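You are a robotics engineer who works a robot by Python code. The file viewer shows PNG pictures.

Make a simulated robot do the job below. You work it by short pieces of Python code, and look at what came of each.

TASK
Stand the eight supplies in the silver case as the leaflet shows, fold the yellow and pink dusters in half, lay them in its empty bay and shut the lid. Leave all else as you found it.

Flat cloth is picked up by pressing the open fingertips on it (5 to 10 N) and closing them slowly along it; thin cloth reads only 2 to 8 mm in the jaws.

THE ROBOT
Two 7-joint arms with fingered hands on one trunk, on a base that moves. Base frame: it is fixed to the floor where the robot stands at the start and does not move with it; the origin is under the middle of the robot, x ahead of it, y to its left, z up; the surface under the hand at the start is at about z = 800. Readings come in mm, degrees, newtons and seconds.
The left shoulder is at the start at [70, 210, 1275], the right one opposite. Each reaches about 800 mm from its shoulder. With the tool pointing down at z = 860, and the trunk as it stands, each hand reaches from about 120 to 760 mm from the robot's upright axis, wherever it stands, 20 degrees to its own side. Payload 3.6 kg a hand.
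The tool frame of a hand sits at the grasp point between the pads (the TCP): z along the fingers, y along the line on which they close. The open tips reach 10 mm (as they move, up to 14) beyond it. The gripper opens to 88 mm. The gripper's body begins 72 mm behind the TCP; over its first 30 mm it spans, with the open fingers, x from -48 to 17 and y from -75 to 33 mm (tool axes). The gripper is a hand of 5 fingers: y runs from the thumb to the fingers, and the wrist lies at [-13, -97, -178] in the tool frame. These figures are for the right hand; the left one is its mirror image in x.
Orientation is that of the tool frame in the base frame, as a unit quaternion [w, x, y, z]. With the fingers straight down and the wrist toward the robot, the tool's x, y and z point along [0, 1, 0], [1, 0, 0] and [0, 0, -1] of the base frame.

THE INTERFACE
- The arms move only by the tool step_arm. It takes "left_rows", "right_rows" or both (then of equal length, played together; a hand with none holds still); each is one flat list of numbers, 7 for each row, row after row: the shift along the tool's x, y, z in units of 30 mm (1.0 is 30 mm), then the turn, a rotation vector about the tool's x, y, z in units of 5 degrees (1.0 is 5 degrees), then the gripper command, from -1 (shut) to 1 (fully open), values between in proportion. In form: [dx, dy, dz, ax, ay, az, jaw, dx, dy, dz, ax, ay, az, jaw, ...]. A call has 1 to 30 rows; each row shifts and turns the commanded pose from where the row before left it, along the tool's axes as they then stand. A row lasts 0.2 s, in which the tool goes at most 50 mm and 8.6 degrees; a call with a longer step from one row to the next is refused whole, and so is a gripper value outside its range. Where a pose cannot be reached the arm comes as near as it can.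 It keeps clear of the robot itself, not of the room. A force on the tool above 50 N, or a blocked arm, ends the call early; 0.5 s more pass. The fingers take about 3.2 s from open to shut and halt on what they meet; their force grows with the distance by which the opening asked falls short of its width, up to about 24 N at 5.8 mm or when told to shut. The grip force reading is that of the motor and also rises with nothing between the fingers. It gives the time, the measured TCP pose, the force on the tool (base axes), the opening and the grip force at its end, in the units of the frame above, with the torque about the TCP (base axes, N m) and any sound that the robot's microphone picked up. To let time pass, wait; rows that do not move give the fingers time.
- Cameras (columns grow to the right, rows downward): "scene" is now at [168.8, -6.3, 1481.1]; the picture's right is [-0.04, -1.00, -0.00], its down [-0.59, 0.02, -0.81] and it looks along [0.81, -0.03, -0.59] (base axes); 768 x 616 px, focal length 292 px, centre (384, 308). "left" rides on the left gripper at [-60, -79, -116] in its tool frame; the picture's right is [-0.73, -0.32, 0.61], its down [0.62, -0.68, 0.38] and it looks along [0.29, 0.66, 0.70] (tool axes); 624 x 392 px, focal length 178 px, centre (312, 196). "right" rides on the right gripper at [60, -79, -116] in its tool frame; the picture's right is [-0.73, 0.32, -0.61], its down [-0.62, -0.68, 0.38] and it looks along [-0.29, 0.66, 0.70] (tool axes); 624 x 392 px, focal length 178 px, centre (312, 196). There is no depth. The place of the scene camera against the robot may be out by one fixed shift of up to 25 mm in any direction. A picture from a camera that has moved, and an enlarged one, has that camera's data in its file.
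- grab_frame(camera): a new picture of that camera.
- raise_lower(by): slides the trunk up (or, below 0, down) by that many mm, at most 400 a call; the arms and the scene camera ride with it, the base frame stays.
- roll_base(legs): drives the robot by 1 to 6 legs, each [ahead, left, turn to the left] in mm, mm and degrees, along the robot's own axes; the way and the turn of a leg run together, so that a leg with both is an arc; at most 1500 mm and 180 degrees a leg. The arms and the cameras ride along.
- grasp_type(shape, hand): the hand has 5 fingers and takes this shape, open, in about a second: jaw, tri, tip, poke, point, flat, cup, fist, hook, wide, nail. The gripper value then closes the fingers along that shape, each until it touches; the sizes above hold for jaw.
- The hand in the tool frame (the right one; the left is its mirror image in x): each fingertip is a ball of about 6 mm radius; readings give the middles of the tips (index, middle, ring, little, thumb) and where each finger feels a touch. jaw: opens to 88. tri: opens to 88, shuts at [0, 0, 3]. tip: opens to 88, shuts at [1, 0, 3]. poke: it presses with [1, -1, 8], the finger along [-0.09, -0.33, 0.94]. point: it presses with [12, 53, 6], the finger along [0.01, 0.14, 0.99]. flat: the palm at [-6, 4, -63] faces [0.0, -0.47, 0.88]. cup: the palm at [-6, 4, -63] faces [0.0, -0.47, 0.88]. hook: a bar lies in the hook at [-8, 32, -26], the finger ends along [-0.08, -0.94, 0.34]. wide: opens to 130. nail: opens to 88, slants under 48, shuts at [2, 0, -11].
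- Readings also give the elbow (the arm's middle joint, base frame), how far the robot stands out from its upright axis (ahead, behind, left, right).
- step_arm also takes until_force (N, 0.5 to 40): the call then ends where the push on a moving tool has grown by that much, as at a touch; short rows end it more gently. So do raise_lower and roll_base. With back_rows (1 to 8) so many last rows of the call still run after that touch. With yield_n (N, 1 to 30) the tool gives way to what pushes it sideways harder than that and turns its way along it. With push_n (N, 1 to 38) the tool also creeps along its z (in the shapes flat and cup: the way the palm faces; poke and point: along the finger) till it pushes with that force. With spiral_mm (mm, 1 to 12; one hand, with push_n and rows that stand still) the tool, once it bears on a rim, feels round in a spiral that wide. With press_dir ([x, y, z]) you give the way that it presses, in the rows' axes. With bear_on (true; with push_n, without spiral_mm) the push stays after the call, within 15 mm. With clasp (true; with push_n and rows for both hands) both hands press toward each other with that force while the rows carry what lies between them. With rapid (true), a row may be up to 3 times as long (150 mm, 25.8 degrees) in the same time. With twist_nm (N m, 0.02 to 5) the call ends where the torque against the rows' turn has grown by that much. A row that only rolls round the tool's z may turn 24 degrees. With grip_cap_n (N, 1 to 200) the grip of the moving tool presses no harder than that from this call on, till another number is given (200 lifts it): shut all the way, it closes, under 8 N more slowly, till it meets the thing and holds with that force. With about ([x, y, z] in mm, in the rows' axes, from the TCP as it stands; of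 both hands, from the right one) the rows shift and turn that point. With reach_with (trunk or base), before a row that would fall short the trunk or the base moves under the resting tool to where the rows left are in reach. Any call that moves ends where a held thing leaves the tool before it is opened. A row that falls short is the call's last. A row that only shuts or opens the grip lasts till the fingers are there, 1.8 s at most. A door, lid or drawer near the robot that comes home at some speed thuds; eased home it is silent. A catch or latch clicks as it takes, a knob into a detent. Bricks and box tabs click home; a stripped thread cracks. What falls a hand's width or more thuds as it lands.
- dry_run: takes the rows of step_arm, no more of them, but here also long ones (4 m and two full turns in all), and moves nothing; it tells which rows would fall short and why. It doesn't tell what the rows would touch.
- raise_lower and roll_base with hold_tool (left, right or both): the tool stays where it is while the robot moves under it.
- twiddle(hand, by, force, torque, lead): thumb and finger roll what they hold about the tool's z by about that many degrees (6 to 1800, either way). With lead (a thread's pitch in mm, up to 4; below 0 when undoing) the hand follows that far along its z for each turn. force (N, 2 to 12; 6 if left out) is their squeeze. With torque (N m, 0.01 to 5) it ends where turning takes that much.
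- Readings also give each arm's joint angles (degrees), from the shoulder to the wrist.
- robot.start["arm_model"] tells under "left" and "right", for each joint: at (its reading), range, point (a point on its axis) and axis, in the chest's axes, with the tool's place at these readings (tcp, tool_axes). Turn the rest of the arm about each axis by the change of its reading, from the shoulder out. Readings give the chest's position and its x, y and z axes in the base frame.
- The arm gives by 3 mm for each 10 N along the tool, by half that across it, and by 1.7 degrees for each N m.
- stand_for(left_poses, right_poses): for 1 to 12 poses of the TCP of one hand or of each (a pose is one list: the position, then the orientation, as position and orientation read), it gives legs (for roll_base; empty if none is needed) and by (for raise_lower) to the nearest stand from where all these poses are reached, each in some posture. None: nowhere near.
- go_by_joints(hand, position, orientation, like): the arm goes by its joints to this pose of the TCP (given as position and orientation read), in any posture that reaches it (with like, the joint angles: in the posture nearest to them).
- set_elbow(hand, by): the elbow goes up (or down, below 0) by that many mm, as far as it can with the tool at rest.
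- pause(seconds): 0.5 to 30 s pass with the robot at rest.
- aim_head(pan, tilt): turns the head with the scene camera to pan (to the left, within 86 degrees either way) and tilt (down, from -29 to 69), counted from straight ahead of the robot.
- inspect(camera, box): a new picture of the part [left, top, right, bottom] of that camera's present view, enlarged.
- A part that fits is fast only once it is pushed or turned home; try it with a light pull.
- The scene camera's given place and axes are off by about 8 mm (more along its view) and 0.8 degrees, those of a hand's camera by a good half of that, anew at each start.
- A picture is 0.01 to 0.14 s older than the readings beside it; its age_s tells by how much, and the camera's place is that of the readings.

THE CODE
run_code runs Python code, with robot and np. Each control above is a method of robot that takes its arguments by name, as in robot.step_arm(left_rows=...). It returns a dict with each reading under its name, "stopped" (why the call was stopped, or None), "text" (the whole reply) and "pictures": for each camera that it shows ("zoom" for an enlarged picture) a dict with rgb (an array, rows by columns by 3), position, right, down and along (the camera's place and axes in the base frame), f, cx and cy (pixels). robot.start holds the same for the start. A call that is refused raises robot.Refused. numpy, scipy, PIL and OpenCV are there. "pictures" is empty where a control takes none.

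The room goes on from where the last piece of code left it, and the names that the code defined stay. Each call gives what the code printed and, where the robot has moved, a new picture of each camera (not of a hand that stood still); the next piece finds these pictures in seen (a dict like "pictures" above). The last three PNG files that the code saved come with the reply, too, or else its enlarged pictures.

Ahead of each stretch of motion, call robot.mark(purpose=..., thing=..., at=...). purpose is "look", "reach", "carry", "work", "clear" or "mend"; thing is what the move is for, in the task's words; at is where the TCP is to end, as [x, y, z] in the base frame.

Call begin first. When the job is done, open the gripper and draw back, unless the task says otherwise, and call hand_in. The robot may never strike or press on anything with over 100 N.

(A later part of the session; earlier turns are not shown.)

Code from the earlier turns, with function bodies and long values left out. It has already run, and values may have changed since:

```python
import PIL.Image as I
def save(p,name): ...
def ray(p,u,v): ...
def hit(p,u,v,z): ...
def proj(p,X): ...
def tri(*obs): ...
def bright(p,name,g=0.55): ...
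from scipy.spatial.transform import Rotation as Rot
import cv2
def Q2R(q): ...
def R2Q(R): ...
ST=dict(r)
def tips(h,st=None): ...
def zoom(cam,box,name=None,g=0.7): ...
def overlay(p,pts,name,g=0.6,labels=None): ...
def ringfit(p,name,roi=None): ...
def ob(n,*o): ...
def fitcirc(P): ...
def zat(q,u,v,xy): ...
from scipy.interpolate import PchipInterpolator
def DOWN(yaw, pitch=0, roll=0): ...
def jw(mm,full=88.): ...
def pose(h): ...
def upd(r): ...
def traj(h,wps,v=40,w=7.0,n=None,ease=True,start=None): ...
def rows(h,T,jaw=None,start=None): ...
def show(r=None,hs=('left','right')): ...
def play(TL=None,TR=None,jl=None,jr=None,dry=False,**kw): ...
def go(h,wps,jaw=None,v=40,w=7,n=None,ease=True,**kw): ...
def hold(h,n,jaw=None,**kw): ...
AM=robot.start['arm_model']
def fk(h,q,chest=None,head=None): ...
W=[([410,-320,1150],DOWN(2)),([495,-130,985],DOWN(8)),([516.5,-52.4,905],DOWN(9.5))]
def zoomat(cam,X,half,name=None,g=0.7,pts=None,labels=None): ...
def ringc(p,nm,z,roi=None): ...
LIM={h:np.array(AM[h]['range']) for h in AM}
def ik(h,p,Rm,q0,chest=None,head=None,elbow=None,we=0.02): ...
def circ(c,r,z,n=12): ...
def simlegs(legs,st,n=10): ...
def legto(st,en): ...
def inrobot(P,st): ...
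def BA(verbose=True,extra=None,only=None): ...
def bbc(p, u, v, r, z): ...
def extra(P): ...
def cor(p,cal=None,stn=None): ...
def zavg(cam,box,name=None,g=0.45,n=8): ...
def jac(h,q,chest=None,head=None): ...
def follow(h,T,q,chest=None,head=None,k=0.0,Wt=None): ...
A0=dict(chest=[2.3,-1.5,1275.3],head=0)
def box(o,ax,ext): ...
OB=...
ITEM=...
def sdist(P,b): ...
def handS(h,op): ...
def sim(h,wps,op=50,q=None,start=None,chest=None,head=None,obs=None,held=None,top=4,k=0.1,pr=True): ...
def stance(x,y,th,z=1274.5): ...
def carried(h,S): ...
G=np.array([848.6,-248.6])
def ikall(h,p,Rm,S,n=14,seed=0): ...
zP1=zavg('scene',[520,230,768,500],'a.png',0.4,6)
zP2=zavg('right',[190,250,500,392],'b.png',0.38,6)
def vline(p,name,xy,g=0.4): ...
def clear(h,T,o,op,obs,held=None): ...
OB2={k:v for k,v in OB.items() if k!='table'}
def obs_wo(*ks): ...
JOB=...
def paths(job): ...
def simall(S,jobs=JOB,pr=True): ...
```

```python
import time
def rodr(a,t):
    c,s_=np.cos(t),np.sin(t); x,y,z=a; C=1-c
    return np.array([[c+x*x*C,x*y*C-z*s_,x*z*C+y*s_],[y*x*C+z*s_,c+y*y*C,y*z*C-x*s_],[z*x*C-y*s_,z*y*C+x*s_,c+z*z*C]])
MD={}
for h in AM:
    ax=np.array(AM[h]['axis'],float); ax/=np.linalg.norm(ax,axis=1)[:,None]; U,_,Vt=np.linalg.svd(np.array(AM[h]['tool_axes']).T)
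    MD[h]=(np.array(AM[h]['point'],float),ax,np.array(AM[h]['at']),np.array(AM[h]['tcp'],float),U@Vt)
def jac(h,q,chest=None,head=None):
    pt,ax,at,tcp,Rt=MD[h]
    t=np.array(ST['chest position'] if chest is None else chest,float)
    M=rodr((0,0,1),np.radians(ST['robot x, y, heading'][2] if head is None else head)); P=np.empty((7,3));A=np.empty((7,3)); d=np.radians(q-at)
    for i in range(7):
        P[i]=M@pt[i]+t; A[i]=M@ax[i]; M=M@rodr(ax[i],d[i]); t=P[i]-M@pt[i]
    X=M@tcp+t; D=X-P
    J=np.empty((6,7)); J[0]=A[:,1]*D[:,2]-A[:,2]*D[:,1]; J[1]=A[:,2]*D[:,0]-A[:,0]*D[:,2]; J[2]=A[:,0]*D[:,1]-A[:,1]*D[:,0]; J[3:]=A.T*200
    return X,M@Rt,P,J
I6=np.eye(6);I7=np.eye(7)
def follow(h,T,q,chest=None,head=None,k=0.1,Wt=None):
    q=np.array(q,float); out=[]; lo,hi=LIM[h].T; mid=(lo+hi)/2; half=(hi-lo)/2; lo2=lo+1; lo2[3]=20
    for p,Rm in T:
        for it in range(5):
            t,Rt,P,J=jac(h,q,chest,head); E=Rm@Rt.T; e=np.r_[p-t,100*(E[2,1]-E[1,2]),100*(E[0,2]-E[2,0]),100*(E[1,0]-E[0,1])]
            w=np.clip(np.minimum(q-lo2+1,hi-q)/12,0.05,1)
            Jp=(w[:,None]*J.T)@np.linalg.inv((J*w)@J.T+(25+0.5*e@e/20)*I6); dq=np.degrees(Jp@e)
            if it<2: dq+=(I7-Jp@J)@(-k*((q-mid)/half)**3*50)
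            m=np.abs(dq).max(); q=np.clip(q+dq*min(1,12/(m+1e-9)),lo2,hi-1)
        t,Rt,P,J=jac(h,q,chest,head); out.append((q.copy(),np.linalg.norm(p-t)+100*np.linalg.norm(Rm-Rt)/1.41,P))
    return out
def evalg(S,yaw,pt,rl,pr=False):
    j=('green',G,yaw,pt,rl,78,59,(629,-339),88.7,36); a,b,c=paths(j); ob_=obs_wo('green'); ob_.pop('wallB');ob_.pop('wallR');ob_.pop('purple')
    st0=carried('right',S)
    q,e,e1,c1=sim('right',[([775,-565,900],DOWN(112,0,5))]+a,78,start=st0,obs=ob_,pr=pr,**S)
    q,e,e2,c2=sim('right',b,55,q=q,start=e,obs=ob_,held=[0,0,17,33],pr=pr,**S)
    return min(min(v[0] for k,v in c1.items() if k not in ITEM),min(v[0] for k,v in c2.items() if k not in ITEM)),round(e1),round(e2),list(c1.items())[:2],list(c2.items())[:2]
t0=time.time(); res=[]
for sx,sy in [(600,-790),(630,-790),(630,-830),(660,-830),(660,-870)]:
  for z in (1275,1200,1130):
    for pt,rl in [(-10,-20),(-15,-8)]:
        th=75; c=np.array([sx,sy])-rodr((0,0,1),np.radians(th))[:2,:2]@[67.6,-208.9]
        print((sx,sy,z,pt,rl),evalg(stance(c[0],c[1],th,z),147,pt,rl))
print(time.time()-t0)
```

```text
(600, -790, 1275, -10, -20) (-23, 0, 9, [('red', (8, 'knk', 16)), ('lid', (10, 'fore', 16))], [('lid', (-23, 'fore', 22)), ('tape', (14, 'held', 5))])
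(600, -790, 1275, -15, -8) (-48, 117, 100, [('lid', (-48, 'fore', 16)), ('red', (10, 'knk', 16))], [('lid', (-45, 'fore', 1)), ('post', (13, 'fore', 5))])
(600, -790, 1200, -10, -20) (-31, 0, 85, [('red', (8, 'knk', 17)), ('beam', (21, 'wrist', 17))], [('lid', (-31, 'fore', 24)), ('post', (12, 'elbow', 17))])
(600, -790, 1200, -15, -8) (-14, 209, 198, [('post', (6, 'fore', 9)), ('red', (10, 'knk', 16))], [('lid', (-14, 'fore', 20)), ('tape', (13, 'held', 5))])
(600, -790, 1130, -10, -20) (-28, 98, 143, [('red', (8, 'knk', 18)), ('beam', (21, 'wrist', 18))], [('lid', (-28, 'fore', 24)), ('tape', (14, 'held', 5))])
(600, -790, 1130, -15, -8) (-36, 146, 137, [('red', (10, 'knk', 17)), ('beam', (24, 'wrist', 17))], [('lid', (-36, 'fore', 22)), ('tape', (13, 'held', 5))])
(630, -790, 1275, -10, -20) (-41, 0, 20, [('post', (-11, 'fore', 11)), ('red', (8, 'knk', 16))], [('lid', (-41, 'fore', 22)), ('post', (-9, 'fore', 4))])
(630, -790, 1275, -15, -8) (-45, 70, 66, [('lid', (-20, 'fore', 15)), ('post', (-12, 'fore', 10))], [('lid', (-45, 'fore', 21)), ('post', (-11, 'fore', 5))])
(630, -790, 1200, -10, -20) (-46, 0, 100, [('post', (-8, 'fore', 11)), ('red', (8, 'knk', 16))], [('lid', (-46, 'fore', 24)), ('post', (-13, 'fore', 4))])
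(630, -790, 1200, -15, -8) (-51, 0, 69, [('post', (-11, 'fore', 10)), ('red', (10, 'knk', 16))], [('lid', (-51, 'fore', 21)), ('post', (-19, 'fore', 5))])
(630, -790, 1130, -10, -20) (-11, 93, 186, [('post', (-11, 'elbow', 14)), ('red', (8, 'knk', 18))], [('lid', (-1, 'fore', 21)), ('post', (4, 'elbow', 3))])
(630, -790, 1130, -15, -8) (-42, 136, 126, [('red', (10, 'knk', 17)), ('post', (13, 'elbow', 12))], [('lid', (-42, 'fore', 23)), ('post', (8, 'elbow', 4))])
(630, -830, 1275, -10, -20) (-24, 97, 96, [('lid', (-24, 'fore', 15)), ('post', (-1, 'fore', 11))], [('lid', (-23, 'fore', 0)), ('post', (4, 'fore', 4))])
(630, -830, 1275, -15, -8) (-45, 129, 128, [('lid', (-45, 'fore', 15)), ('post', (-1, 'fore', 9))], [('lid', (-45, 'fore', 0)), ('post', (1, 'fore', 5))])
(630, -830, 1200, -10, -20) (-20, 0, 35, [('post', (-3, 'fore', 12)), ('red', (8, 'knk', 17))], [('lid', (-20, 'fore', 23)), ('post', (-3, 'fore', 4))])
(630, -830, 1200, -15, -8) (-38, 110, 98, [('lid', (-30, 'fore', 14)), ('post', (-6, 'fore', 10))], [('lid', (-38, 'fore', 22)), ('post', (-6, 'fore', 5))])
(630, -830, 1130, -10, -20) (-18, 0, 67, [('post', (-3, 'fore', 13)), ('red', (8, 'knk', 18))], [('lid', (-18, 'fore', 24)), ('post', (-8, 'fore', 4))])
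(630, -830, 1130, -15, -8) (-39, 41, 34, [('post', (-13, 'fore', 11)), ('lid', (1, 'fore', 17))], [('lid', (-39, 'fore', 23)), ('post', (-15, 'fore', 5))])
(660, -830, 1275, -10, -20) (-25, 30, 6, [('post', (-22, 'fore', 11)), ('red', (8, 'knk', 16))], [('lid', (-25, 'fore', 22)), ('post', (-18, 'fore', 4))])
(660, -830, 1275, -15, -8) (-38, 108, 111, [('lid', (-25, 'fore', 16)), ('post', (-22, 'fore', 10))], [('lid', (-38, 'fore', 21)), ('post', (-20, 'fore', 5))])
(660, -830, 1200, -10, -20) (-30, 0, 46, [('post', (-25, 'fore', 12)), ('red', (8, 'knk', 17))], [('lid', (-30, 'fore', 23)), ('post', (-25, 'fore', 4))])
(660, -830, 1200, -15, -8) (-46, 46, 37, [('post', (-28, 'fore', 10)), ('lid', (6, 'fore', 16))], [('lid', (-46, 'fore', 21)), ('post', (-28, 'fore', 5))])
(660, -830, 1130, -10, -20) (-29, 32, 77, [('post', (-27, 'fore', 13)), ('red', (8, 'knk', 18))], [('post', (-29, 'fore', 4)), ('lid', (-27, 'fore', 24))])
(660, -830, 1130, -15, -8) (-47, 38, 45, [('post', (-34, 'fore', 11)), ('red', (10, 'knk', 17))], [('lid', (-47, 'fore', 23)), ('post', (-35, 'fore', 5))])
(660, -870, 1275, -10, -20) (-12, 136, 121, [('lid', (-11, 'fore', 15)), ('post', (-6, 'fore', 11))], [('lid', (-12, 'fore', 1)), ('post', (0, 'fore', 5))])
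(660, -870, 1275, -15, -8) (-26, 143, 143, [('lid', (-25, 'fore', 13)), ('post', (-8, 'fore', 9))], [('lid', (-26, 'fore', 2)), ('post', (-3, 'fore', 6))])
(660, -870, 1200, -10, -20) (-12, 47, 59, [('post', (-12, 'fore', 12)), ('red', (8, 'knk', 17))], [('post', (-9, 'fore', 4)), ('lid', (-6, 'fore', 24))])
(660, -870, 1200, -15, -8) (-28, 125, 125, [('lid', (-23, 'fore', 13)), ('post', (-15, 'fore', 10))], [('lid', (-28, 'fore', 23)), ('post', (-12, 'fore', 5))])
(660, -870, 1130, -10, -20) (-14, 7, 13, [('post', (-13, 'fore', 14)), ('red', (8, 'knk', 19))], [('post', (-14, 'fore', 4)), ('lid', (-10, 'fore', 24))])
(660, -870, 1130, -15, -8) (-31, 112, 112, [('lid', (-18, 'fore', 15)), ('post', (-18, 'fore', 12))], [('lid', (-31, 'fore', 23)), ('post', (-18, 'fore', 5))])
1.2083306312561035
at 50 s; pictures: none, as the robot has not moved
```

```python
DATA=[('right',[56.6,123.7,-35.3,142.5,102.0,-58.4,33.1],W,dict(),[55.6,31.1,-82.9,102.8,24.5,-70.0,69.1]),
('right',[55.6,31.1,-82.9,102.8,24.5,-70.0,69.1],[([517,-52.3,843],DOWN(9.5))],dict(n=13),[49.8,28.6,-84.2,93.8,18.6,-61.7,69.8]),
('right',[49.8,28.6,-84.1,93.7,18.5,-61.7,69.8],[([517,-54,915],None),([535,-130,950],DOWN(7)),([612,-390,945],DOWN(0)),([623.5,-430.4,892],DOWN(-1.3))],{},[58.7,53.6,-76.7,60.3,71.4,-33.6,13.1]),
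('right',[58.7,53.6,-76.7,60.3,71.4,-33.6,13.1],[([627.7,-433.3,860],DOWN(-1.8))],dict(n=8),[56.0,48.8,-75.4,51.7,75.0,-30.4,7.0]),
('right',[55.2,49.8,-75.4,53.4,73.6,-29.9,8.7],[([622,-434,885],None),([600,-440,950],None),([522,-451,1010],DOWN(0))],dict(n=10),[59.1,81.0,-70.3,96.3,71.6,-44.5,21.2]),
('right',[59.1,81.1,-70.3,96.5,71.5,-44.6,21.4],[([400,-380,965],DOWN(8)),([275,-300,885],DOWN(15))],{},[40.1,93.4,-101.8,137.5,-13.4,-36.0,86.7]),
('left',[116.1,21.4,-107.1,97.1,-103.4,70.8,-100.4],[([610,-20,1020],DOWN(-8)),([645.8,-64.2,895],DOWN(-12))],{},[76.3,-3.9,-111.5,46.5,-121.9,41.6,-117.8]),
('left',[64.5,-10.4,-99.2,27.7,-128.3,36.5,-130.5],[([640,-60,900],None),([560,10,965],None),([400,150,980],DOWN(-10))],{},[74.8,59.2,-102.5,139.3,-152.3,71.6,-97.3])]
def swivel(P):
    a=P[5]-P[1]; a/=np.linalg.norm(a); e=P[3]-P[1]; e-=a*(e@a); d=np.array([0,0,-1.]); d-=a*(d@a); d/=np.linalg.norm(d)
    return np.degrees(np.arctan2(np.cross(a,d)@e,d@e))
for h,q0,w,kw,q1 in DATA:
    t,Rt,P,J=jac(h,np.array(q0),**A0); T=traj(h,w,start=(t,Rt),**kw)
    print(h,'swivel %.0f -> %.0f'%(swivel(P),swivel(jac(h,np.array(q1),**A0)[2])),q1)
    for k in (0,0.03,0.1,0.3):
        o=follow(h,T,q0,k=k,**A0); print('    ',k,'%.0f'%swivel(o[-1][2]),(o[-1][0]-q1).round(0))
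```

```text
right swivel -98 -> -74 [55.6, 31.1, -82.9, 102.8, 24.5, -70.0, 69.1]
     0 -59 [-13.  -3.  17.  -1.  -5.  -3. -13.]
     0.03 -66 [-7. -1.  9. -1. -2. -1. -7.]
     0.1 -73 [-1. -0.  1. -1.  0.  1. -1.]
     0.3 -77 [ 3.  0. -4. -1.  1.  2.  2.]
right swivel -74 -> -73 [49.8, 28.6, -84.2, 93.8, 18.6, -61.7, 69.8]
     0 -74 [ 1. -0. -1. -1.  1.  1.  0.]
     0.03 -73 [-0. -0.  0. -1.  0.  0. -1.]
     0.1 -70 [-2. -1.  3. -1. -1. -0. -3.]
     0.3 -65 [-6. -1.  9. -1. -2. -1. -7.]
right swivel -73 -> -92 [58.7, 53.6, -76.7, 60.3, 71.4, -33.6, 13.1]
     0 -91 [-1. -1.  1. -2.  1. -0. -2.]
     0.03 -90 [-1. -1.  3. -2.  1. -1. -3.]
     0.1 -88 [-3. -2.  6. -2. -1. -2. -3.]
     0.3 -84 [-6. -2. 11. -2. -3. -4. -4.]
right swivel -92 -> -91 [56.0, 48.8, -75.4, 51.7, 75.0, -30.4, 7.0]
     0 -92 [ 0. -1. -1. -3.  2.  0. -2.]
     0.03 -90 [-1. -1.  2. -3.  1. -0. -3.]
     0.1 -86 [-3. -2.  6. -3. -2. -2. -3.]
     0.3 -79 [-6. -3. 16. -3. -7. -5. -5.]
right swivel -92 -> -94 [59.1, 81.0, -70.3, 96.3, 71.6, -44.5, 21.2]
     0 -95 [ 2. -0. -3. -1. -0.  1.  0.]
     0.03 -94 [ 0. -0. -1. -1. -0.  1. -0.]
     0.1 -93 [-3. -1.  3. -1. -1. -0. -0.]
     0.3 -92 [-10.  -1.  11.  -1.  -1.  -1.  -1.]
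right swivel -94 -> -130 [40.1, 93.4, -101.8, 137.5, -13.4, -36.0, 86.7]
     0 -130 [ 2. -0. -2. -0.  1.  1. -1.]
     0.03 -130 [-0. -0.  0. -0.  1.  1. -0.]
     0.1 -130 [-5. -0.  5. -0.  1.  0.  0.]
     0.3 -131 [-16.  -0.  16.  -0.  -0.   0.   1.]
left swivel 112 -> 104 [76.3, -3.9, -111.5, 46.5, -121.9, 41.6, -117.8]
     0 110 [ 1. -2. -6. -3.  6. -3. -0.]
     0.03 109 [ 1. -2. -5. -3.  6. -3. -1.]
     0.1 108 [ 0. -2. -4. -3.  4. -2. -1.]
     0.3 104 [-1. -1. -0. -3.  2. -1. -2.]
left swivel 88 -> 93 [74.8, 59.2, -102.5, 139.3, -152.3, 71.6, -97.3]
     0 95 [ 4. -1. -4. -1.  1. -1.  2.]
     0.03 96 [ 6. -1. -6. -1.  1. -2.  3.]
     0.1 98 [ 8. -2. -9. -1.  1. -2.  4.]
     0.3 97 [ 7. -1. -7. -1.  1. -2.  3.]
at 50 s; pictures: none, as the robot has not moved
```

```python
def setsw(h,p,Rm,q,sw,S):
    q=follow(h,[(p,Rm)]*6,q,S['chest'],S['head'],k=0)[-1][0]; lo,hi=LIM[h].T
    for i in range(200):
        t,Rt,P,J=jac(h,q,S['chest'],S['head']); s0=swivel(P); d=(sw-s0+180)%360-180
        if abs(d)<1: break
        n=np.linalg.svd(J)[2][-1]; g=(swivel(jac(h,q+n*.1,S['chest'],S['head'])[2])-s0)/.1
        qn=q+n*np.clip(d/g,-3,3)
        if (qn<lo+2).any() or (qn>hi-2).any(): break
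        q=follow(h,[(p,Rm)],qn,S['chest'],S['head'],k=0)[-1][0]
    return q,swivel(jac(h,q,S['chest'],S['head'])[2])
def sim(h,wps,op=50,q=None,start=None,chest=None,head=None,obs=None,held=None,top=4,k=0.02,pr=True,**kw):
    T=traj(h,wps,start=start,**kw); o=follow(h,T,ST[h+'_joint angles'] if q is None else q,chest,head,k=k)
    c=clear(h,T,o,op,obs or OB,held); err=max(x[1] for x in o); lo,hi=LIM[h].T
    mg=np.array([np.minimum(x[0]-lo,hi-x[0]) for x in o]).min(0)
    if pr: print(' n',len(T),'err %.0f'%err,'mg j%d %.0f'%(mg.argmin()+1,mg.min()),'q',o[-1][0].round(0),'sw %.0f'%swivel(o[-1][2]),'el',o[-1][2][3].round(0),list(c.items())[:top])
    return o[-1][0],T[-1],err,c
def evalg(S,sw,yaw,pt,rl,pr=False):
    j=('green',G,yaw,pt,rl,78,59,(629,-339),88.7,36); a,b,c=paths(j); ob_=obs_wo('green'); ob_.pop('wallB');ob_.pop('wallR');ob_.pop('purple')
    st0=carried('right',S); q0,s0=setsw('right',*st0,ST['right_joint angles'],sw,S)
    q,e,e1,c1=sim('right',a,78,q=q0,start=st0,obs=ob_,pr=pr,**S)
    q,e,e2,c2=sim('right',b,55,q=q,start=e,obs=ob_,held=[0,0,17,33],pr=pr,**S)
    return min(min(v[0] for k,v in c1.items() if k not in ITEM),min(v[0] for k,v in c2.items() if k not in ITEM)),round(s0),round(e1),round(e2),[x for x in c1.items() if x[0] not in ITEM][:2],[x for x in c2.items() if x[0] not in ITEM][:2]
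S=stance(487.6,-824.4,85.5)
for z in (1274.5,1330):
  for sw in (-130,-100,-80,-60,-40,-20):
    print(z,sw,evalg(stance(487.6,-824.4,85.5,z),sw,147,-10,-20))
```

```text
1274.5 -130 (-71, -130, 0, 47, [('post', (-70, 'elbow', 11)), ('boxes', (-18, 'fore', 10))], [('post', (-71, 'elbow', 2)), ('lid', (-57, 'fore', 24))])
1274.5 -100 (-76, -126, 0, 48, [('post', (-74, 'elbow', 9)), ('boxes', (-27, 'elbow', 10))], [('post', (-76, 'elbow', 3)), ('lid', (-56, 'fore', 24))])
1274.5 -80 (-76, -126, 0, 48, [('post', (-74, 'elbow', 9)), ('boxes', (-27, 'elbow', 10))], [('post', (-76, 'elbow', 3)), ('lid', (-56, 'fore', 24))])
1274.5 -60 (-76, -126, 0, 48, [('post', (-74, 'elbow', 9)), ('boxes', (-27, 'elbow', 10))], [('post', (-76, 'elbow', 3)), ('lid', (-56, 'fore', 24))])
1274.5 -40 (-76, -126, 0, 48, [('post', (-74, 'elbow', 9)), ('boxes', (-27, 'elbow', 10))], [('post', (-76, 'elbow', 3)), ('lid', (-56, 'fore', 24))])
1274.5 -20 (-76, -126, 0, 48, [('post', (-74, 'elbow', 9)), ('boxes', (-27, 'elbow', 10))], [('post', (-76, 'elbow', 3)), ('lid', (-56, 'fore', 24))])
1330 -130 (-77, -130, 0, 33, [('post', (-75, 'elbow', 10)), ('boxes', (-14, 'fore', 9))], [('post', (-77, 'elbow', 3)), ('lid', (-53, 'fore', 23))])
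1330 -100 (-84, -126, 23, 18, [('post', (-84, 'elbow', 8)), ('beam2', (-63, 'elbow', 9))], [('post', (-84, 'elbow', 4)), ('lid', (-53, 'fore', 23))])
1330 -80 (-84, -126, 23, 18, [('post', (-84, 'elbow', 8)), ('beam2', (-63, 'elbow', 9))], [('post', (-84, 'elbow', 4)), ('lid', (-53, 'fore', 23))])
1330 -60 (-84, -126, 23, 18, [('post', (-84, 'elbow', 8)), ('beam2', (-63, 'elbow', 9))], [('post', (-84, 'elbow', 4)), ('lid', (-53, 'fore', 23))])
1330 -40 (-84, -126, 23, 18, [('post', (-84, 'elbow', 8)), ('beam2', (-63, 'elbow', 9))], [('post', (-84, 'elbow', 4)), ('lid', (-53, 'fore', 23))])
1330 -20 (-84, -126, 23, 18, [('post', (-84, 'elbow', 8)), ('beam2', (-63, 'elbow', 9))], [('post', (-84, 'elbow', 4)), ('lid', (-53, 'fore', 23))])
at 50 s; pictures: none, as the robot has not moved
```

```python
def evalj(S,j,q=None,st0=None,pr=False,gone=()):
    a,b,c=paths(j); ob_=obs_wo(j[0],*gone); [ob_.pop(k) for k in ('wallR','wallF','wallB','wallL','purple')]
    if q is None: st0=carried('right',S); q=ST['right_joint angles']
    q,e,e1,c1=sim('right',a,j[5],q=q,start=st0,obs=ob_,pr=pr,**S)
    q,e,e2,c2=sim('right',b,j[6]-4,q=q,start=e,obs=ob_,held=[0,0,17,j[9]],pr=pr,**S)
    q,e,e3,c3=sim('right',c,j[6]+6,q=q,start=e,obs=ob_,pr=pr,**S)
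    f=lambda c:[(k,)+v for k,v in c.items() if k not in ITEM][:2]
    return q,e,(round(e1),round(e2),round(e3),f(c1),f(c2))
JOB2=[('green',G,57,0,14,50,29,(540,-330),110,33)]+JOB[1:]
for sx,sy,z in [(600,-790,1275),(560,-790,1275),(560,-760,1310),(520,-760,1275),(560,-820,1240)]:
    th=72; c=np.array([sx,sy])-rodr((0,0,1),np.radians(th))[:2,:2]@[67.6,-208.9]; S=stance(c[0],c[1],th,z); print((sx,sy,z),c.round(0))
    q=None;e=None
    for j in JOB2:
        q,e,r_=evalj(S,j,q,e); print('   ',j[0],r_)
```

```text
(600, -790, 1275) [ 380. -790.]
    green (0, 0, 0, [('post', -17, 'fore', 6), ('boxes', 3, 'wrist', 7)], [('post', -19, 'wrist', 13), ('lid', -15, 'fore', 27)])
    red (0, 0, 0, [('post', -16, 'wrist', 2), ('lid', 4, 'fore', 11)], [('lid', -34, 'fore', 22), ('post', -18, 'wrist', 8)])
    tape (0, 0, 0, [('post', 4, 'wrist', 2), ('lid', 16, 'cam', 6)], [('post', 8, 'wrist', 6), ('lid', 15, 'cam', 2)])
    blue (0, 0, 0, [('beam', 13, 'mcp', 8), ('post', 17, 'fore', 7)], [('beam', 13, 'mcp', 0), ('post', 17, 'fore', 2)])
    orange (0, 0, 0, [('lid', 10, 'knk', 4), ('post', 14, 'wrist', 2)], [('lid', -12, 'fore', 16), ('post', 14, 'wrist', 4)])
(560, -790, 1275) [ 340. -790.]
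    green (0, 0, 0, [('post', -11, 'fore', 6), ('boxes', 2, 'wrist', 7)], [('post', -19, 'wrist', 13), ('lid', -5, 'fore', 27)])
    red (51, 12, 0, [('lid', -50, 'fore', 11), ('post', -16, 'wrist', 2)], [('lid', -41, 'fore', 0), ('post', -18, 'wrist', 8)])
    tape (0, 0, 0, [('post', 4, 'wrist', 2), ('lid', 16, 'cam', 6)], [('post', 8, 'wrist', 6), ('lid', 15, 'cam', 2)])
    blue (0, 0, 0, [('beam', 13, 'mcp', 8), ('lid', 31, 'cam', 5)], [('beam', 13, 'mcp', 0), ('lid', 25, 'mcp', 11)])
    orange (0, 0, 0, [('lid', 10, 'knk', 4), ('post', 14, 'wrist', 2)], [('lid', -8, 'wrist', 16), ('post', 14, 'wrist', 4)])
(560, -760, 1310) [ 340. -760.]
    green (1, 0, 0, [('post', -10, 'fore', 6), ('boxes', 2, 'wrist', 7)], [('post', -19, 'wrist', 13), ('lid', -4, 'fore', 27)])
    red (6, 0, 0, [('lid', -47, 'fore', 11), ('post', -16, 'wrist', 2)], [('lid', -28, 'fore', 0), ('post', -18, 'wrist', 8)])
    tape (0, 0, 0, [('post', 4, 'wrist', 2), ('lid', 16, 'cam', 6)], [('post', 8, 'wrist', 6), ('lid', 15, 'cam', 2)])
    blue (0, 0, 0, [('beam', 13, 'mcp', 8), ('lid', 31, 'cam', 5)], [('beam', 13, 'mcp', 0), ('lid', 25, 'mcp', 11)])
    orange (0, 0, 0, [('lid', 10, 'knk', 4), ('post', 14, 'wrist', 2)], [('lid', -8, 'wrist', 16), ('post', 14, 'wrist', 4)])
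(520, -760, 1275) [ 300. -760.]
    green (1, 0, 0, [('post', -7, 'wrist', 5), ('boxes', 2, 'wrist', 7)], [('post', -19, 'wrist', 13), ('boxes', 2, 'wrist', 11)])
    red (32, 0, 0, [('lid', -56, 'fore', 11), ('post', -16, 'wrist', 2)], [('lid', -47, 'fore', 0), ('post', -18, 'wrist', 8)])
    tape (0, 235, 221, [('post', 4, 'wrist', 2), ('lid', 16, 'cam', 6)], [('post', 8, 'wrist', 6), ('lid', 15, 'cam', 2)])
    blue (176, 192, 176, [('beam', 13, 'mcp', 8), ('lid', 31, 'cam', 5)], [('beam', 13, 'mcp', 0), ('lid', 25, 'mcp', 11)])
    orange (0, 150, 123, [('lid', 10, 'knk', 4), ('post', 14, 'wrist', 2)], [('lid', -8, 'wrist', 16), ('post', 14, 'wrist', 4)])
(560, -820, 1240) [ 340. -820.]
    green (0, 0, 0, [('post', -10, 'fore', 6), ('boxes', 2, 'wrist', 7)], [('post', -19, 'wrist', 13), ('lid', -5, 'fore', 27)])
    red (64, 98, 0, [('lid', -39, 'fore', 10), ('post', -16, 'wrist', 2)], [('lid', -44, 'fore', 0), ('post', -18, 'wrist', 8)])
    tape (0, 0, 0, [('post', 4, 'wrist', 2), ('lid', 16, 'cam', 6)], [('post', 8, 'wrist', 6), ('lid', 15, 'cam', 2)])
    blue (0, 0, 0, [('beam', 13, 'mcp', 8), ('lid', 31, 'cam', 5)], [('beam', 13, 'mcp', 0), ('lid', 25, 'mcp', 11)])
    orange (0, 0, 0, [('lid', 10, 'knk', 4), ('post', 14, 'wrist', 2)], [('lid', -8, 'wrist', 16), ('post', 14, 'wrist', 4)])
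at 50 s; pictures: none, as the robot has not moved
```

```python
import os, shutil
print(os.cpu_count(), len(os.sched_getaffinity(0)), shutil.which('gcc'))
try:
    import numba; print('numba')
except Exception as e: print(e)
zW=zavg('scene',[480,400,768,616],'a.png',0.45,4)
zW2=zavg('scene',[0,360,290,560],'b.png',0.5,4)
def drawS(p,h,name,g=0.45):
    im=(255*(np.asarray(p['rgb'])/255.)**g).astype('uint8').copy(); q=cor(p); nm,A=handS(h,ST[h+'_width']); p0,R0=pose(h)
    J=jac(h,np.array(ST[h+'_joint angles']))[2]
    P=np.vstack([A[:,:3]@R0.T+p0,[J[3]+(J[5]-J[3])*t for t in (.25,.45,.65,.85)]]); rad=np.r_[A[:,3],55,45,42,42]
    for X,r_ in zip(P,rad):
        d=X-q['position']; n=np.linalg.norm(d); d/=n; a=np.cross(d,[0,0,1]);a/=np.linalg.norm(a); b=np.cross(d,a)
        U=np.array([proj(q,X+r_*(a*np.cos(t)+b*np.sin(t))) for t in np.linspace(0,6.29,30)])
        if np.abs(U).max()<1e4: cv2.polylines(im,[U.astype('int32')],False,(0,255,0),1)
    I.fromarray(im).save(name)
drawS(zW,'right','a.png'); drawS(zW2,'left','b.png')
```

```text
2 2 None
No module named 'numba'
at 50 s; pictures: a.png, b.png
```

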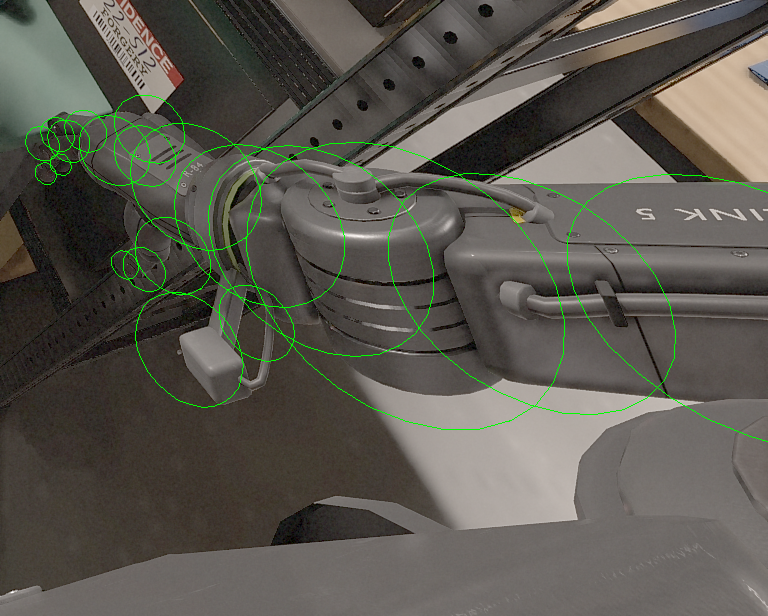

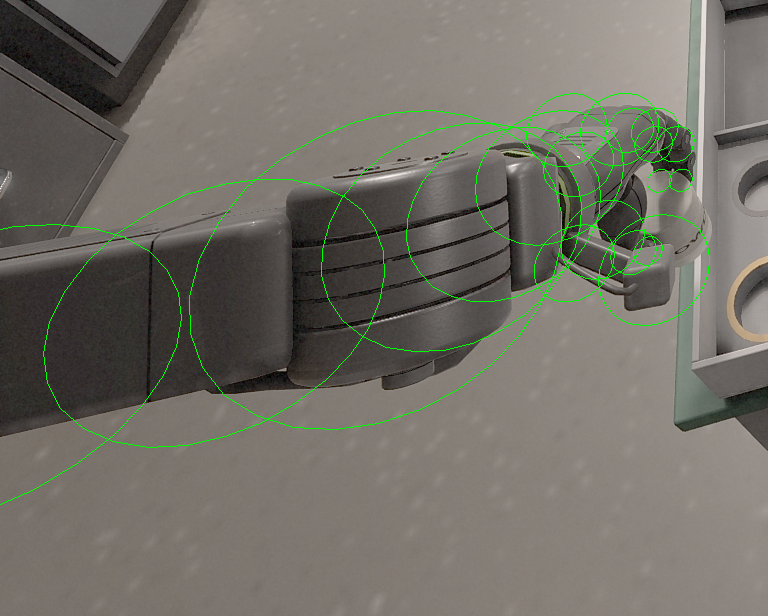

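```python
R00=np.array([[0,1,0],[1,0,0],[0,0,-1.]]).T
def DOWN(yaw,pitch=0,roll=0):
    return rodr((0,0,1),np.radians(yaw))@R00@rodr((1,0,0),np.radians(-pitch))@rodr((0,1,0),np.radians(roll))
def spl(Wp,v=40,w=7,ease=False,n=None):
    Wp=np.array(Wp,float); d=np.diff(Wp,axis=0)
    t=np.r_[0,np.cumsum(np.maximum(np.maximum(np.linalg.norm(d[:,:3],axis=1)/v,np.linalg.norm(d[:,3:],axis=1)/w),1e-2))]
    f=PchipInterpolator(t,Wp); tt=np.linspace(0,t[-1],200); X=f(tt); d=np.diff(X,axis=0)
    S_=np.r_[0,np.cumsum(np.maximum(np.linalg.norm(d[:,:3],axis=1)/v,np.linalg.norm(d[:,3:],axis=1)/w)+1e-9)]
    N=n or int(np.ceil(S_[-1]+(2 if ease else 0))); k=np.arange(N)
    wt=np.minimum(1,np.minimum((k+1)/3,(N-k)/3)) if ease else np.ones(N)
    X=f(np.interp(np.cumsum(wt)/wt.sum()*S_[-1],S_,tt))
    return [(x[:3],DOWN(*x[3:])) for x in X]
def follow(h,T,q,chest=None,head=None,k=0.02,its=3):
    q=np.array(q,float); out=[]; lo,hi=LIM[h].T; mid=(lo+hi)/2; half=(hi-lo)/2; lo2=lo+1; lo2[3]=15
    for p,Rm in T:
        for it in range(its+3):
            t,Rt,P,J=jac(h,q,chest,head); E=Rm@Rt.T; e=np.array([*(p-t),100*(E[2,1]-E[1,2]),100*(E[0,2]-E[2,0]),100*(E[1,0]-E[0,1])]); ee=e@e
            if (it>=1 and ee<4) or it==its+2: break
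            w=np.clip(np.minimum(q-lo2+1,hi-q)/12,0.05,1)
            Jp=(w[:,None]*J.T)@np.linalg.inv((J*w)@J.T+(10+ee/80)*I6); dq=np.degrees(Jp@e)
            if it<1: dq+=(I7-Jp@J)@(-k*((q-mid)/half)**3*100)
            m=np.abs(dq).max(); q=np.clip(q+dq*min(1,14/(m+1e-9)),lo2,hi-1)
        out.append((q.copy(),np.sqrt(ee),P))
    return out
def clr(h,T,o,op,obs,held=None,chest=None):
    nm,A=handS(h,op)
    if held is not None: nm=nm+['held']*len(held); A=np.vstack([A,held])
    Ps=np.array([p for p,_ in T]); Rs=np.array([r_ for _,r_ in T]); J=np.array([x[2] for x in o])
    P=np.einsum('nij,kj->nki',Rs,A[:,:3])+Ps[:,None]
    fa=J[:,3,None]+(J[:,5]-J[:,3])[:,None]*np.array([0,.25,.45,.65,.85])[None,:,None]; ua=J[:,1,None]+(J[:,3]-J[:,1])[:,None]*np.array([.5,.75])[None,:,None]
    P=np.concatenate([P,fa,ua],1); rad=np.r_[A[:,3],64,52,42,40,40,60,60]; nm=nm+['elbow']+['fore']*4+['upper']*2
    D={k:sdist(P.reshape(-1,3),b).reshape(P.shape[:2])-rad for k,b in obs.items()}
    if chest is not None: D['self']=np.where(P[...,2]<chest[2]+80,np.linalg.norm(P[...,:2]-np.array(chest[:2]),axis=2)-rad-115,100); D['self'][:,-2:]=100
    return D,nm
def cost(h,Wp,q,S,op,obs,held=None,rep=False):
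    T=spl(Wp); o=follow(h,T,q,S['chest'],S['head']); D,nm=clr(h,T,o,op,obs,held,S['chest']); lo,hi=LIM[h].T
    mg=np.array([{'elbow':30,'fore':25,'upper':25,'wrist':18,'flange':15,'cam':15}.get(n,12) for n in nm]); c=0
    for k,d in D.items(): c+=(np.maximum(0,(mg if k!='self' else 0)-d).max(0)**2).sum()
    Q=np.array([x[0] for x in o]); jm=np.minimum(Q-lo,hi-Q).min(0); err=max(x[1] for x in o)
    c+=(np.maximum(0,np.array([10,10,10,4,10,8,10])-jm)**2).sum()*3+max(0,30-Q[:,3].min())**2+max(0,err-3)*30+len(T)*2+np.abs(np.diff(Q,axis=0)).max()*1.0
    if rep:
        L_=sorted([(round(float(d.min())),k,nm[d.min(0).argmin()],int(d.min(1).argmin())) for k,d in D.items()])[:5]
        print('   n',len(T),'err %.0f'%err,'jm',jm.round(0),'dq %.0f'%np.abs(np.diff(Q,axis=0)).max(),'q',Q[-1].round(0),'el',o[-1][2][3].round(0),'\n      ',L_)
    return c,Q[-1]
def es(f,x0,sg,gens=40,lam=20,seed=0,tmax=40):
    rng=np.random.default_rng(seed); n=len(x0); m=np.zeros(n); mu=lam//2; w=np.log(mu+.5)-np.log(np.arange(1,mu+1)); w/=w.sum(); me=1/(w@w)
    cs=(me+2)/(n+me+5); ds=1+cs; cc=4/(n+4); c1=2/((n+1.3)**2+me); cm=min(1-c1,2*(me-2+1/me)/((n+2)**2+me))*2; C=np.eye(n); ps=np.zeros(n); pc=np.zeros(n); s_=1.
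    x0=np.array(x0,float); sg=np.array(sg,float); best=(f(x0),x0); t0=time.time(); chi=np.sqrt(n)*(1-1/(4*n))
    for g in range(gens):
        ev,Bm=np.linalg.eigh(C); ev=np.sqrt(np.maximum(ev,1e-9)); Z=rng.standard_normal((lam,n)); Y=(Z*ev)@Bm.T
        F=np.array([f(x0+sg*(m+s_*y)) for y in Y]); i=F.argsort()
        if F[i[0]]<best[0]: best=(F[i[0]],x0+sg*(m+s_*Y[i[0]]))
        yw=w@Y[i[:mu]]; m=m+s_*yw; ps=(1-cs)*ps+np.sqrt(cs*(2-cs)*me)*(Bm@(w@Z[i[:mu]])); pc=(1-cc)*pc+np.sqrt(cc*(2-cc)*me)*yw
        C=(1-c1-cm)*C+c1*np.outer(pc,pc)+cm*(Y[i[:mu]].T*w)@Y[i[:mu]]; s_*=np.exp(cs/ds*(np.linalg.norm(ps)/chi-1))
        if time.time()-t0>tmax: break
    return best
def ypr(Rm):
    M=Rm@R00.T; z=Rot.from_matrix(M).as_euler('ZYX',degrees=True); return [z[0],-z[1],z[2]]
print(ypr(DOWN(100,-10,20)))
def cur(h): p,Rm=pose(h); return list(p)+ypr(Rm)
OBL={k:v for k,v in OB2.items() if k not in('wallF','wallL','beam2x')}
def obsl(*ks): return {**OBL,**{k:v for k,v in ITEM.items() if k not in ks}}
def mkS(x): 
    th=x[2]; c=np.array(x[:2])-rodr((0,0,1),np.radians(th))[:2,:2]@[67.6,-208.9]; return stance(c[0],c[1],th,x[3])
def item_cost(x,S,q,w0,xy,hole,op,wd,held,obs,fix=None,rep=False,back=False):
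    yaw,pt,rl,yw2=x[:4]; fix=fix or {}; yaw=fix.get('yaw',yaw); yw2=fix.get('yw2',yw2)
    V=[list(x[4+4*i:8+4*i])+[pt,rl] for i in range(4)]
    pre=[*xy,900,yaw,pt,rl]; gr=[*xy,843,yaw,pt,rl]
    a=([w0,V[0],pre,gr] if not back else [w0,[*w0[:2],915,*w0[3:]],V[3],V[2],V[1],V[0],pre,gr])
    b=[gr,[*xy,910,yaw,pt,rl]]+V+[[*hole,895,yw2,pt,rl],[*hole,858,yw2,pt,rl]]
    c1,q=cost('right',a,q,S,op,obs,rep=rep); c2,q=cost('right',b,q,S,wd-4,obs,held,rep=rep)
    return c1+c2+max(0,abs(pt)-8)**2*3+max(0,abs(rl)-20)**2*2+0.1*(pt**2+rl**2),q,a,b
X0=[100,0,5,125, 810,-450,915,100, 770,-560,900,105, 670,-555,915,125, 590,-480,935,125]; SG=[10,3,5,10]+[12,12,8,8]*4
def fred(x,rep=False):
    S=mkS(x[:4]); p,Rm=carried('right',S)
    return item_cost(x[4:],S,ST['right_joint angles'],list(p)+ypr(Rm),(752,-252),(554,-337.6),60,41,[[0,0,20,24]],obsl('red','green'),rep=rep)[0]
t0=time.time(); fred(np.r_[600,-790,72,1275,X0],True); print(time.time()-t0)
b=es(fred,np.r_[610,-790,72,1275,X0],np.r_[15,15,5,20,SG],gens=200,tmax=50); print(b[0],b[1].round(0)); fred(b[1],True); BR=b[1]
```

```text
[np.float64(99.99999999999999), np.float64(-10.000000000000002), np.float64(19.999999999999996)]
   n 12 err 2 jm [108.  54.  52.  11.  84.  43. 100.] dq 24 q [ 57.  33. -79.  58.  80. -33.  -7.] el [ 807. -613. 1132.] 
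       [(-24, 'lid', 'cam', 10), (16, 'leaf', 'knk', 10), (16, 'post', 'fore', 7), (27, 'tape', 'thumb', 11), (46, 'wallB', 'knk', 11)]
   n 21 err 2 jm [107.  56.  62.   9.  87.  32. 149.] dq 11 q [ 51.  33. -81.  92.  57. -41.   8.] el [ 801. -628. 1107.] 
       [(-26, 'lid', 'cam', 1), (14, 'tape', 'held', 3), (14, 'wallR', 'held', 15), (17, 'post', 'fore', 3), (28, 'leaf', 'knk', 0)]
0.014736413955688477
103.19517870010465 [ 573. -782.   61. 1239.  122.    5.    6.   87.  817. -405.  913.   96.
  753. -564.  889.  107.  712. -560.  920.  111.  611. -499.  943.  117.]
   n 13 err 0 jm [104.  47.  51.   9.  54.  33.  94.] dq 15 q [ 60.  24. -76.  47. 110. -48. -57.] el [ 783. -603. 1103.] 
       [(11, 'lid', 'knk', 11), (22, 'leaf', 'knk', 12), (25, 'post', 'fore', 8), (30, 'tape', 'thumb', 12), (31, 'wallB', 'knk', 12)]
   n 21 err 1 jm [104.  51.  56.   4.  57.  16. 110.] dq 12 q [ 45.  29. -80. 109.  16. -60.  62.] el [ 780. -664. 1045.] 
       [(13, 'tape', 'held', 4), (14, 'lid', 'mcp', 13), (22, 'wallR', 'held', 15), (25, 'post', 'wrist', 6), (31, 'leaf', 'mcp', 0)]
at 50 s; pictures: none, as the robot has not moved
```

```python
zG=zoom('scene',[250,480,450,616],'a.png',0.45)
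q_=cor(zG); print([hit(q_,u,v,0).round(0) for u,v in [(283,262),(305,265),(316,245)]])
LEG=np.array([[358,-447],[400,-447],[358,-405]])
def basegap(S):
    c=S['chest']; P=np.array([inrobot(l,(c[0],c[1],S['head'])) for l in LEG]); d=np.maximum(np.abs(P)-[130,135],0)
    return (np.linalg.norm(d,axis=1)-115).min()
def scost(S): return max(0,45-basegap(S))**2*2
HG_b=[[0,-16,20,20],[0,16,20,20]]; HG_s=[[-16,0,20,20],[16,0,20,20]]
obg=obsl('green'); obg.pop('wallB'); obg.pop('purple')
def fg(x,mode,rep=False):
    S=mkS(x[:4]); p,Rm=carried('right',S); w0=list(p)+ypr(Rm)
    if mode=='b': c=item_cost(x[4:],S,ST['right_joint angles'],w0,G,(629,-339),76,59,HG_b,obg,dict(yaw=147,yw2=88.7),rep)[0]
    if mode=='s0': c=item_cost(x[4:],S,ST['right_joint angles'],w0,G,(629,-339),48,29,HG_s,obg,dict(yaw=57,yw2=-1.3),rep)[0]
    if mode=='s180': c=item_cost(x[4:],S,ST['right_joint angles'],w0,G,(629,-339),48,29,HG_s,obg,dict(yaw=57,yw2=178.7),rep)[0]
    return c+scost(S)
BG={}
for mode,x0 in [('b',[600,-800,65,1220,147,-10,-15,89, 825,-400,913,120, 755,-564,890,110, 700,-560,920,110, 600,-490,940,100]),('s0',[560,-820,60,1260,57,0,10,0, 820,-400,913,75, 770,-564,890,75, 680,-560,920,45, 610,-490,940,15]),('s180',[570,-810,60,1260,57,-15,0,179, 820,-400,913,80, 760,-564,890,110, 690,-560,920,135, 590,-490,940,160])]:
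    b=es(lambda x:fg(x,mode),x0,np.r_[15,15,5,20,SG],gens=200,tmax=40); print(mode,b[0],b[1].round(0),basegap(mkS(b[1][:4]))); fg(b[1],mode,True); BG[mode]=b[1]
```

```text
[array([ 367., -392.,    0.]), array([ 389., -400.,    0.]), array([ 403., -386.,    0.])]
b 470.8742399405008 [ 542. -836.   59. 1025.  132.   -7.  -27.  106.  864. -355.  910.  134.
  767. -559.  889.  113.  725. -550.  879.  145.  636. -534. 1003.  131.] 62.86833107090686
   n 17 err 1 jm [85. 40. 52.  4. 76.  7. 81.] dq 17 q [ 81.  17. -59.  33.  88. -69. -91.] el [ 753. -614.  993.] 
       [(7, 'red', 'knk', 16), (16, 'beam', 'wrist', 16), (30, 'lid', 'fore', 15), (31, 'tape', 'tip', 10), (37, 'blue', 'tip', 10)]
   n 27 err 2 jm [55. 40. 39.  4. 70.  1. 83.] dq 19 q [ 107.   19. -108.  102.   63.  -75.   50.] el [ 751. -624. 1103.] 
       [(12, 'blue', 'held', 4), (20, 'lid', 'held', 25), (28, 'tape', 'held', 5), (31, 'wallR', 'held', 15), (36, 'red', 'knk', 0)]
s0 281.69014860599776 [ 541. -865.   57. 1114.    7.    8.    8.    3.  848. -352.  915.   70.
  761. -515.  891.   89.  724. -552.  917.   92.  603. -483.  949.   81.] 78.34933403559913
   n 16 err 2 jm [ 94.  40.  51.   6. 100.  29.  94.] dq 14 q [ 72.  17. -72.  45.  52. -43.  36.] el [ 752. -656. 1031.] 
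       [(19, 'lid', 'cam', 13), (32, 'tape', 'thumb', 15), (34, 'beam', 'mcp', 11), (42, 'post', 'wrist', 9), (46, 'red', 'thumb', 15)]
   n 27 err 2 jm [53. 10. 10.  4. 74.  1. 24.] dq 13 q [ 110.  -13. -137.   79.   88.  -78.  148.] el [ 622. -578. 1195.] 
       [(10, 'lid', 'knk', 26), (14, 'blue', 'held', 4), (14, 'orange', 'held', 7), (21, 'tape', 'held', 4), (30, 'wallR', 'held', 13)]
s180 9180.531657830596 [ 556. -741.   74. 1109.   34.  -22.   -7.  190.  848. -402.  902.   88.
  790. -594.  837.  119.  678. -533.  934.  173.  602. -457.  927.  162.] 49.35045920063072
   n 14 err 2 jm [ 81.  47.  54.   6.  87.   1. 104.] dq 23 q [ 83.  41. -91.  57.  75. -74.  32.] el [ 798. -553. 1081.] 
       [(18, 'lid', 'cam', 11), (18, 'orange', 'knk', 3), (24, 'blue', 'tip', 7), (27, 'post', 'elbow', 8), (31, 'leaf', 'wrist', 12)]
   n 27 err 2 jm [ 78.  37.  46.   1.  62.   1. 120.] dq 13 q [ 82.  49. -89. 107.  91. -72. -52.] el [ 822. -588. 1080.] 
       [(-36, 'lid', 'fore', 26), (10, 'blue', 'held', 4), (12, 'tape', 'held', 4), (12, 'wallR', 'held', 22), (24, 'post', 'elbow', 22)]
at 50 s; pictures: a.png
```

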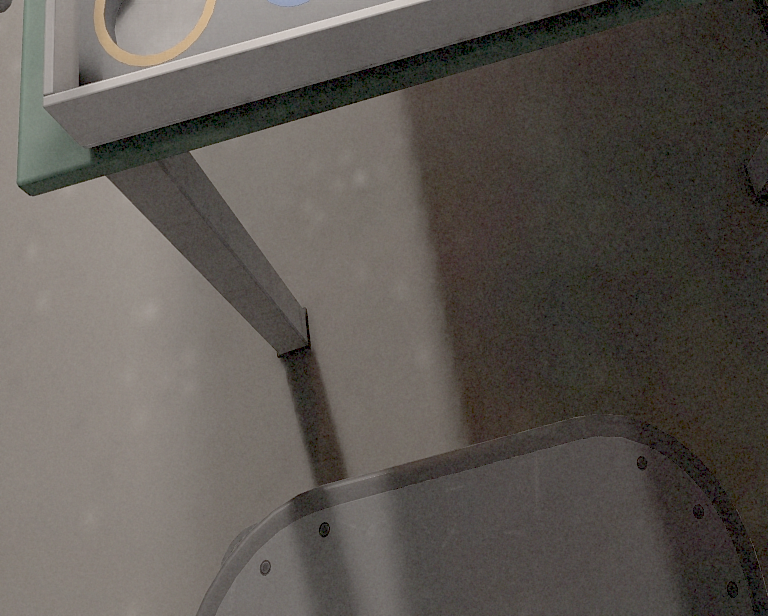

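```python
q_=cor(zG); print([hit(q_,u,v,0).round(0) for u,v in [(278,356),(309,347),(306,310)]])
def fboth(x,rep=False):
    Sg=mkS([*x[:3],x[3]]); Sr=mkS([*x[:3],x[4]]); out=0
    for S,xx,kind in [(Sg,x[5:25],'g'),(Sr,x[25:45],'r')]:
        p,Rm=carried('right',S); p[2]=885; w0=list(p)+ypr(Rm)
        q=follow('right',spl([list(carried('right',S)[0])+ypr(Rm),[*(p[:2]+[25,45]),885]+ypr(Rm)]),ST['right_joint angles'],S['chest'],S['head'])[-1][0]; w0[0]+=25; w0[1]+=45
        if kind=='g': out+=item_cost(xx,S,q,w0,G,(629,-339),48,29,HG_s,obg,dict(yaw=57,yw2=-1.3),rep)[0]
        else: out+=item_cost(xx,S,q,w0,(752,-252),(554,-337.6),60,41,[[0,0,20,24]],obsl('red','green'),None,rep)[0]
    return out+scost(Sg)+abs(x[3]-x[4])*0.3
x0=np.r_[565,-830,60,1170,1190,BG['s0'][4:],BR[4:]]; sg=np.r_[12,12,4,20,20,np.array(SG)*.6,np.array(SG)*.6]
b=es(fboth,x0,sg,gens=400,lam=24,tmax=150); print(b[0],b[1].round(0),basegap(mkS(b[1][:4])),mkS(b[1][:4])); fboth(b[1],True); BB=b[1]
```

```text
[array([ 352., -468.,    0.]), array([ 383., -469.,    0.]), array([ 384., -439.,    0.])]
389.6174847901875 [ 555. -822.   59. 1166. 1165.   33.    6.    7.   25.  874. -358.  931.
   68.  769. -523.  864.   97.  725. -567.  929.  107.  587. -471.  948.
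  111.  121.    7.    4.   91.  829. -395.  912.  100.  743. -529.  875.
  110.  705. -550.  895.  123.  625. -525.  953.  122.] 45.295994624095755 {'chest': [np.float64(340.9507043449977), np.float64(-773.452283772509), np.float64(1165.8995484615837)], 'head': np.float64(59.29337555454309)}
   n 13 err 2 jm [103.  48.  74.   4. 102.  26. 123.] dq 8 q [ 62.  26. -67.  59.  41. -47.  44.] el [ 781. -653. 1043.] 
       [(14, 'beam', 'mcp', 7), (18, 'lid', 'cam', 10), (23, 'post', 'wrist', 5), (35, 'tape', 'thumb', 12), (44, 'boxes', 'mcp', 7)]
   n 34 err 2 jm [58. 14.  9.  4. 75.  1. 15.] dq 14 q [ 105.   -9. -138.   87.   84.  -77.  157.] el [ 647. -534. 1225.] 
       [(9, 'lid', 'knk', 33), (14, 'beam', 'mcp', 4), (25, 'orange', 'held', 8), (27, 'post', 'wrist', 6), (28, 'wallR', 'held', 15)]
   n 13 err 0 jm [102.  40.  74.   4.  66.  22. 117.] dq 11 q [ 65.  17. -63.  41.  98. -57. -55.] el [ 755. -617. 1051.] 
       [(11, 'lid', 'knk', 11), (20, 'post', 'wrist', 5), (23, 'leaf', 'knk', 12), (30, 'tape', 'thumb', 12), (31, 'wallB', 'knk', 12)]
   n 21 err 1 jm [101.  43.  74.   6.  67.  12. 123.] dq 12 q [ 52.  26. -73. 109.  29. -64.  49.] el [ 768. -680.  995.] 
       [(12, 'tape', 'held', 4), (14, 'lid', 'mcp', 12), (19, 'post', 'wrist', 6), (20, 'orange', 'held', 7), (27, 'wallR', 'held', 15)]
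at 50 s; pictures: none, as the robot has not moved
```

```python
LEG=np.array([[352,-468],[383,-469],[352,-437]])
def scost(S): return max(0,50-basegap(S))**2*4
x0=BB.copy(); x0[:2]=[548,-840]; x0[3:5]=1150
b=es(fboth,x0,sg*0.6,gens=400,lam=24,tmax=90); print(b[0],b[1].round(0),basegap(mkS(b[1][:4])),mkS(b[1][:4])); fboth(b[1],True); BB=b[1]
S=mkS(BB[:4]); p,Rm=carried('right',S); p[2]=885; w0=list(p+[25,45,0])+ypr(Rm)
q0=follow('right',spl([list(carried('right',S)[0])+ypr(Rm),w0]),ST['right_joint angles'],S['chest'],S['head'])[-1][0]
for nm,xy,hole,op,wd,gone in [('tape',(795,-356),(408,-427),68,49,('red','green')),('blue',(876,-361),(480,-429),48,29,('red','green','tape')),('orange',(740,-435),(553,-430),52,34,('red','green','tape','blue'))]:
    f=lambda x,rep=False:item_cost(x,S,q0,w0,xy,hole,op,wd,[[0,0,20,wd/2+3]],obsl(nm,*gone),None,rep)[0]
    b=es(f,X0,SG,gens=200,tmax=15); print(nm,b[0],b[1].round(0)); f(b[1],True)
```

```text
394.97984156651484 [ 562. -829.   63. 1164. 1166.   31.    6.    8.   34.  861. -342.  940.
   68.  775. -528.  863.   94.  724. -569.  919.  105.  595. -475.  945.
  105.  121.    8.    4.   91.  834. -389.  913.   97.  737. -533.  875.
  113.  710. -549.  904.  119.  610. -519.  956.  126.] 50.17244763747178 {'chest': [np.float64(345.42599364656184), np.float64(-795.3223926663911), np.float64(1163.8261890238919)], 'head': np.float64(63.159564725457635)}
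   n 13 err 2 jm [104.  47.  75.   4.  99.  25. 124.] dq 9 q [ 62.  28. -65.  58.  43. -46.  43.] el [ 785. -655. 1042.] 
       [(18, 'lid', 'cam', 10), (27, 'beam', 'curl', 7), (28, 'post', 'wrist', 5), (35, 'tape', 'thumb', 12), (46, 'red', 'thumb', 12)]
   n 33 err 2 jm [58. 17.  9.  4. 76.  1. 14.] dq 14 q [ 105.   -6. -138.   86.   82.  -77.  158.] el [ 653. -540. 1221.] 
       [(9, 'lid', 'knk', 32), (25, 'wallR', 'held', 15), (26, 'orange', 'held', 7), (27, 'beam', 'mcp', 4), (27, 'post', 'wrist', 6)]
   n 13 err 0 jm [102.  43.  74.   5.  65.  23. 117.] dq 11 q [ 65.  20. -61.  40.  99. -56. -55.] el [ 757. -620. 1051.] 
       [(11, 'lid', 'knk', 11), (19, 'post', 'wrist', 5), (23, 'leaf', 'knk', 12), (30, 'tape', 'thumb', 12), (31, 'wallB', 'knk', 12)]
   n 21 err 1 jm [102.  46.  75.   7.  66.  12. 121.] dq 12 q [ 51.  28. -72. 108.  27. -64.  51.] el [ 770. -680.  995.] 
       [(13, 'lid', 'mcp', 12), (13, 'tape', 'held', 4), (18, 'post', 'wrist', 6), (21, 'orange', 'held', 8), (26, 'blue', 'held', 5)]
tape 75.9531826131322 [ 103.    1.    0.  147.  836. -421.  899.   92.  768. -560.  879.  109.
  656. -548.  887.  122.  577. -479.  958.  135.]
   n 10 err 2 jm [109.  49.  74.   5.  89.  26. 124.] dq 8 q [ 57.  46. -66.  83.  74. -49. -10.] el [ 834. -742. 1049.] 
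       [(17, 'lid', 'cam', 8), (38, 'blue', 'curl', 9), (38, 'post', 'wrist', 5), (39, 'orange', 'thumb', 9), (54, 'beam', 'mcp', 4)]
   n 20 err 2 jm [107.  41.  66.   7.  84.  13. 164.] dq 8 q [ 57.  18. -81. 111.  58. -61.   4.] el [ 740. -633. 1007.] 
       [(15, 'lid', 'cam', 1), (16, 'wallR', 'thumb', 19), (21, 'blue', 'held', 2), (31, 'wallB', 'knk', 9), (32, 'post', 'wrist', 4)]
blue 70.08580185926789 [  69.    1.   -1.  134.  873. -446.  893.   77.  753. -531.  918.   99.
  710. -549.  897.  105.  567. -486.  934.  130.]
   n 10 err 2 jm [110.  48.  74.   5. 103.  23. 123.] dq 7 q [ 57.  48. -65.  82.  50. -53.  31.] el [ 838. -749. 1052.] 
       [(14, 'beam', 'mcp', 8), (21, 'post', 'wrist', 5), (48, 'lid', 'cam', 7), (50, 'boxes', 'mcp', 7), (82, 'orange', 'cam', 9)]
   n 17 err 2 jm [108.  52.  69.   5.  96.  14. 141.] dq 9 q [ 55.  30. -78. 118.  51. -62.  14.] el [ 781. -678. 1008.] 
       [(12, 'lid', 'mcp', 9), (14, 'beam', 'mcp', 0), (15, 'wallR', 'thumb', 16), (21, 'post', 'wrist', 3), (40, 'wallB', 'tip', 9)]
orange 61.8141320182581 [ 107.    2.    3.  126.  773. -479.  900.  100.  753. -528.  912.  104.
  673. -551.  891.  110.  589. -481.  936.  127.]
   n 7 err 1 jm [111.  51.  76.   4.  88.  31. 128.] dq 12 q [ 50.  59. -67. 106.  72. -45.  -1.] el [ 851. -810. 1057.] 
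       [(12, 'lid', 'mcp', 5), (32, 'wallB', 'knk', 6), (63, 'wallR', 'thumb', 6), (69, 'post', 'wrist', 3), (69, 'purple', 'knk', 6)]
   n 13 err 1 jm [111.  64.  75.   6.  87.  19. 156.] dq 9 q [ 53.  41. -72. 117.  59. -56.  10.] el [ 815. -728. 1019.] 
       [(12, 'lid', 'mcp', 0), (12, 'wallR', 'thumb', 12), (30, 'purple', 'thumb', 12), (40, 'wallB', 'knk', 6), (69, 'post', 'wrist', 2)]
at 50 s; pictures: none, as the robot has not moved
```

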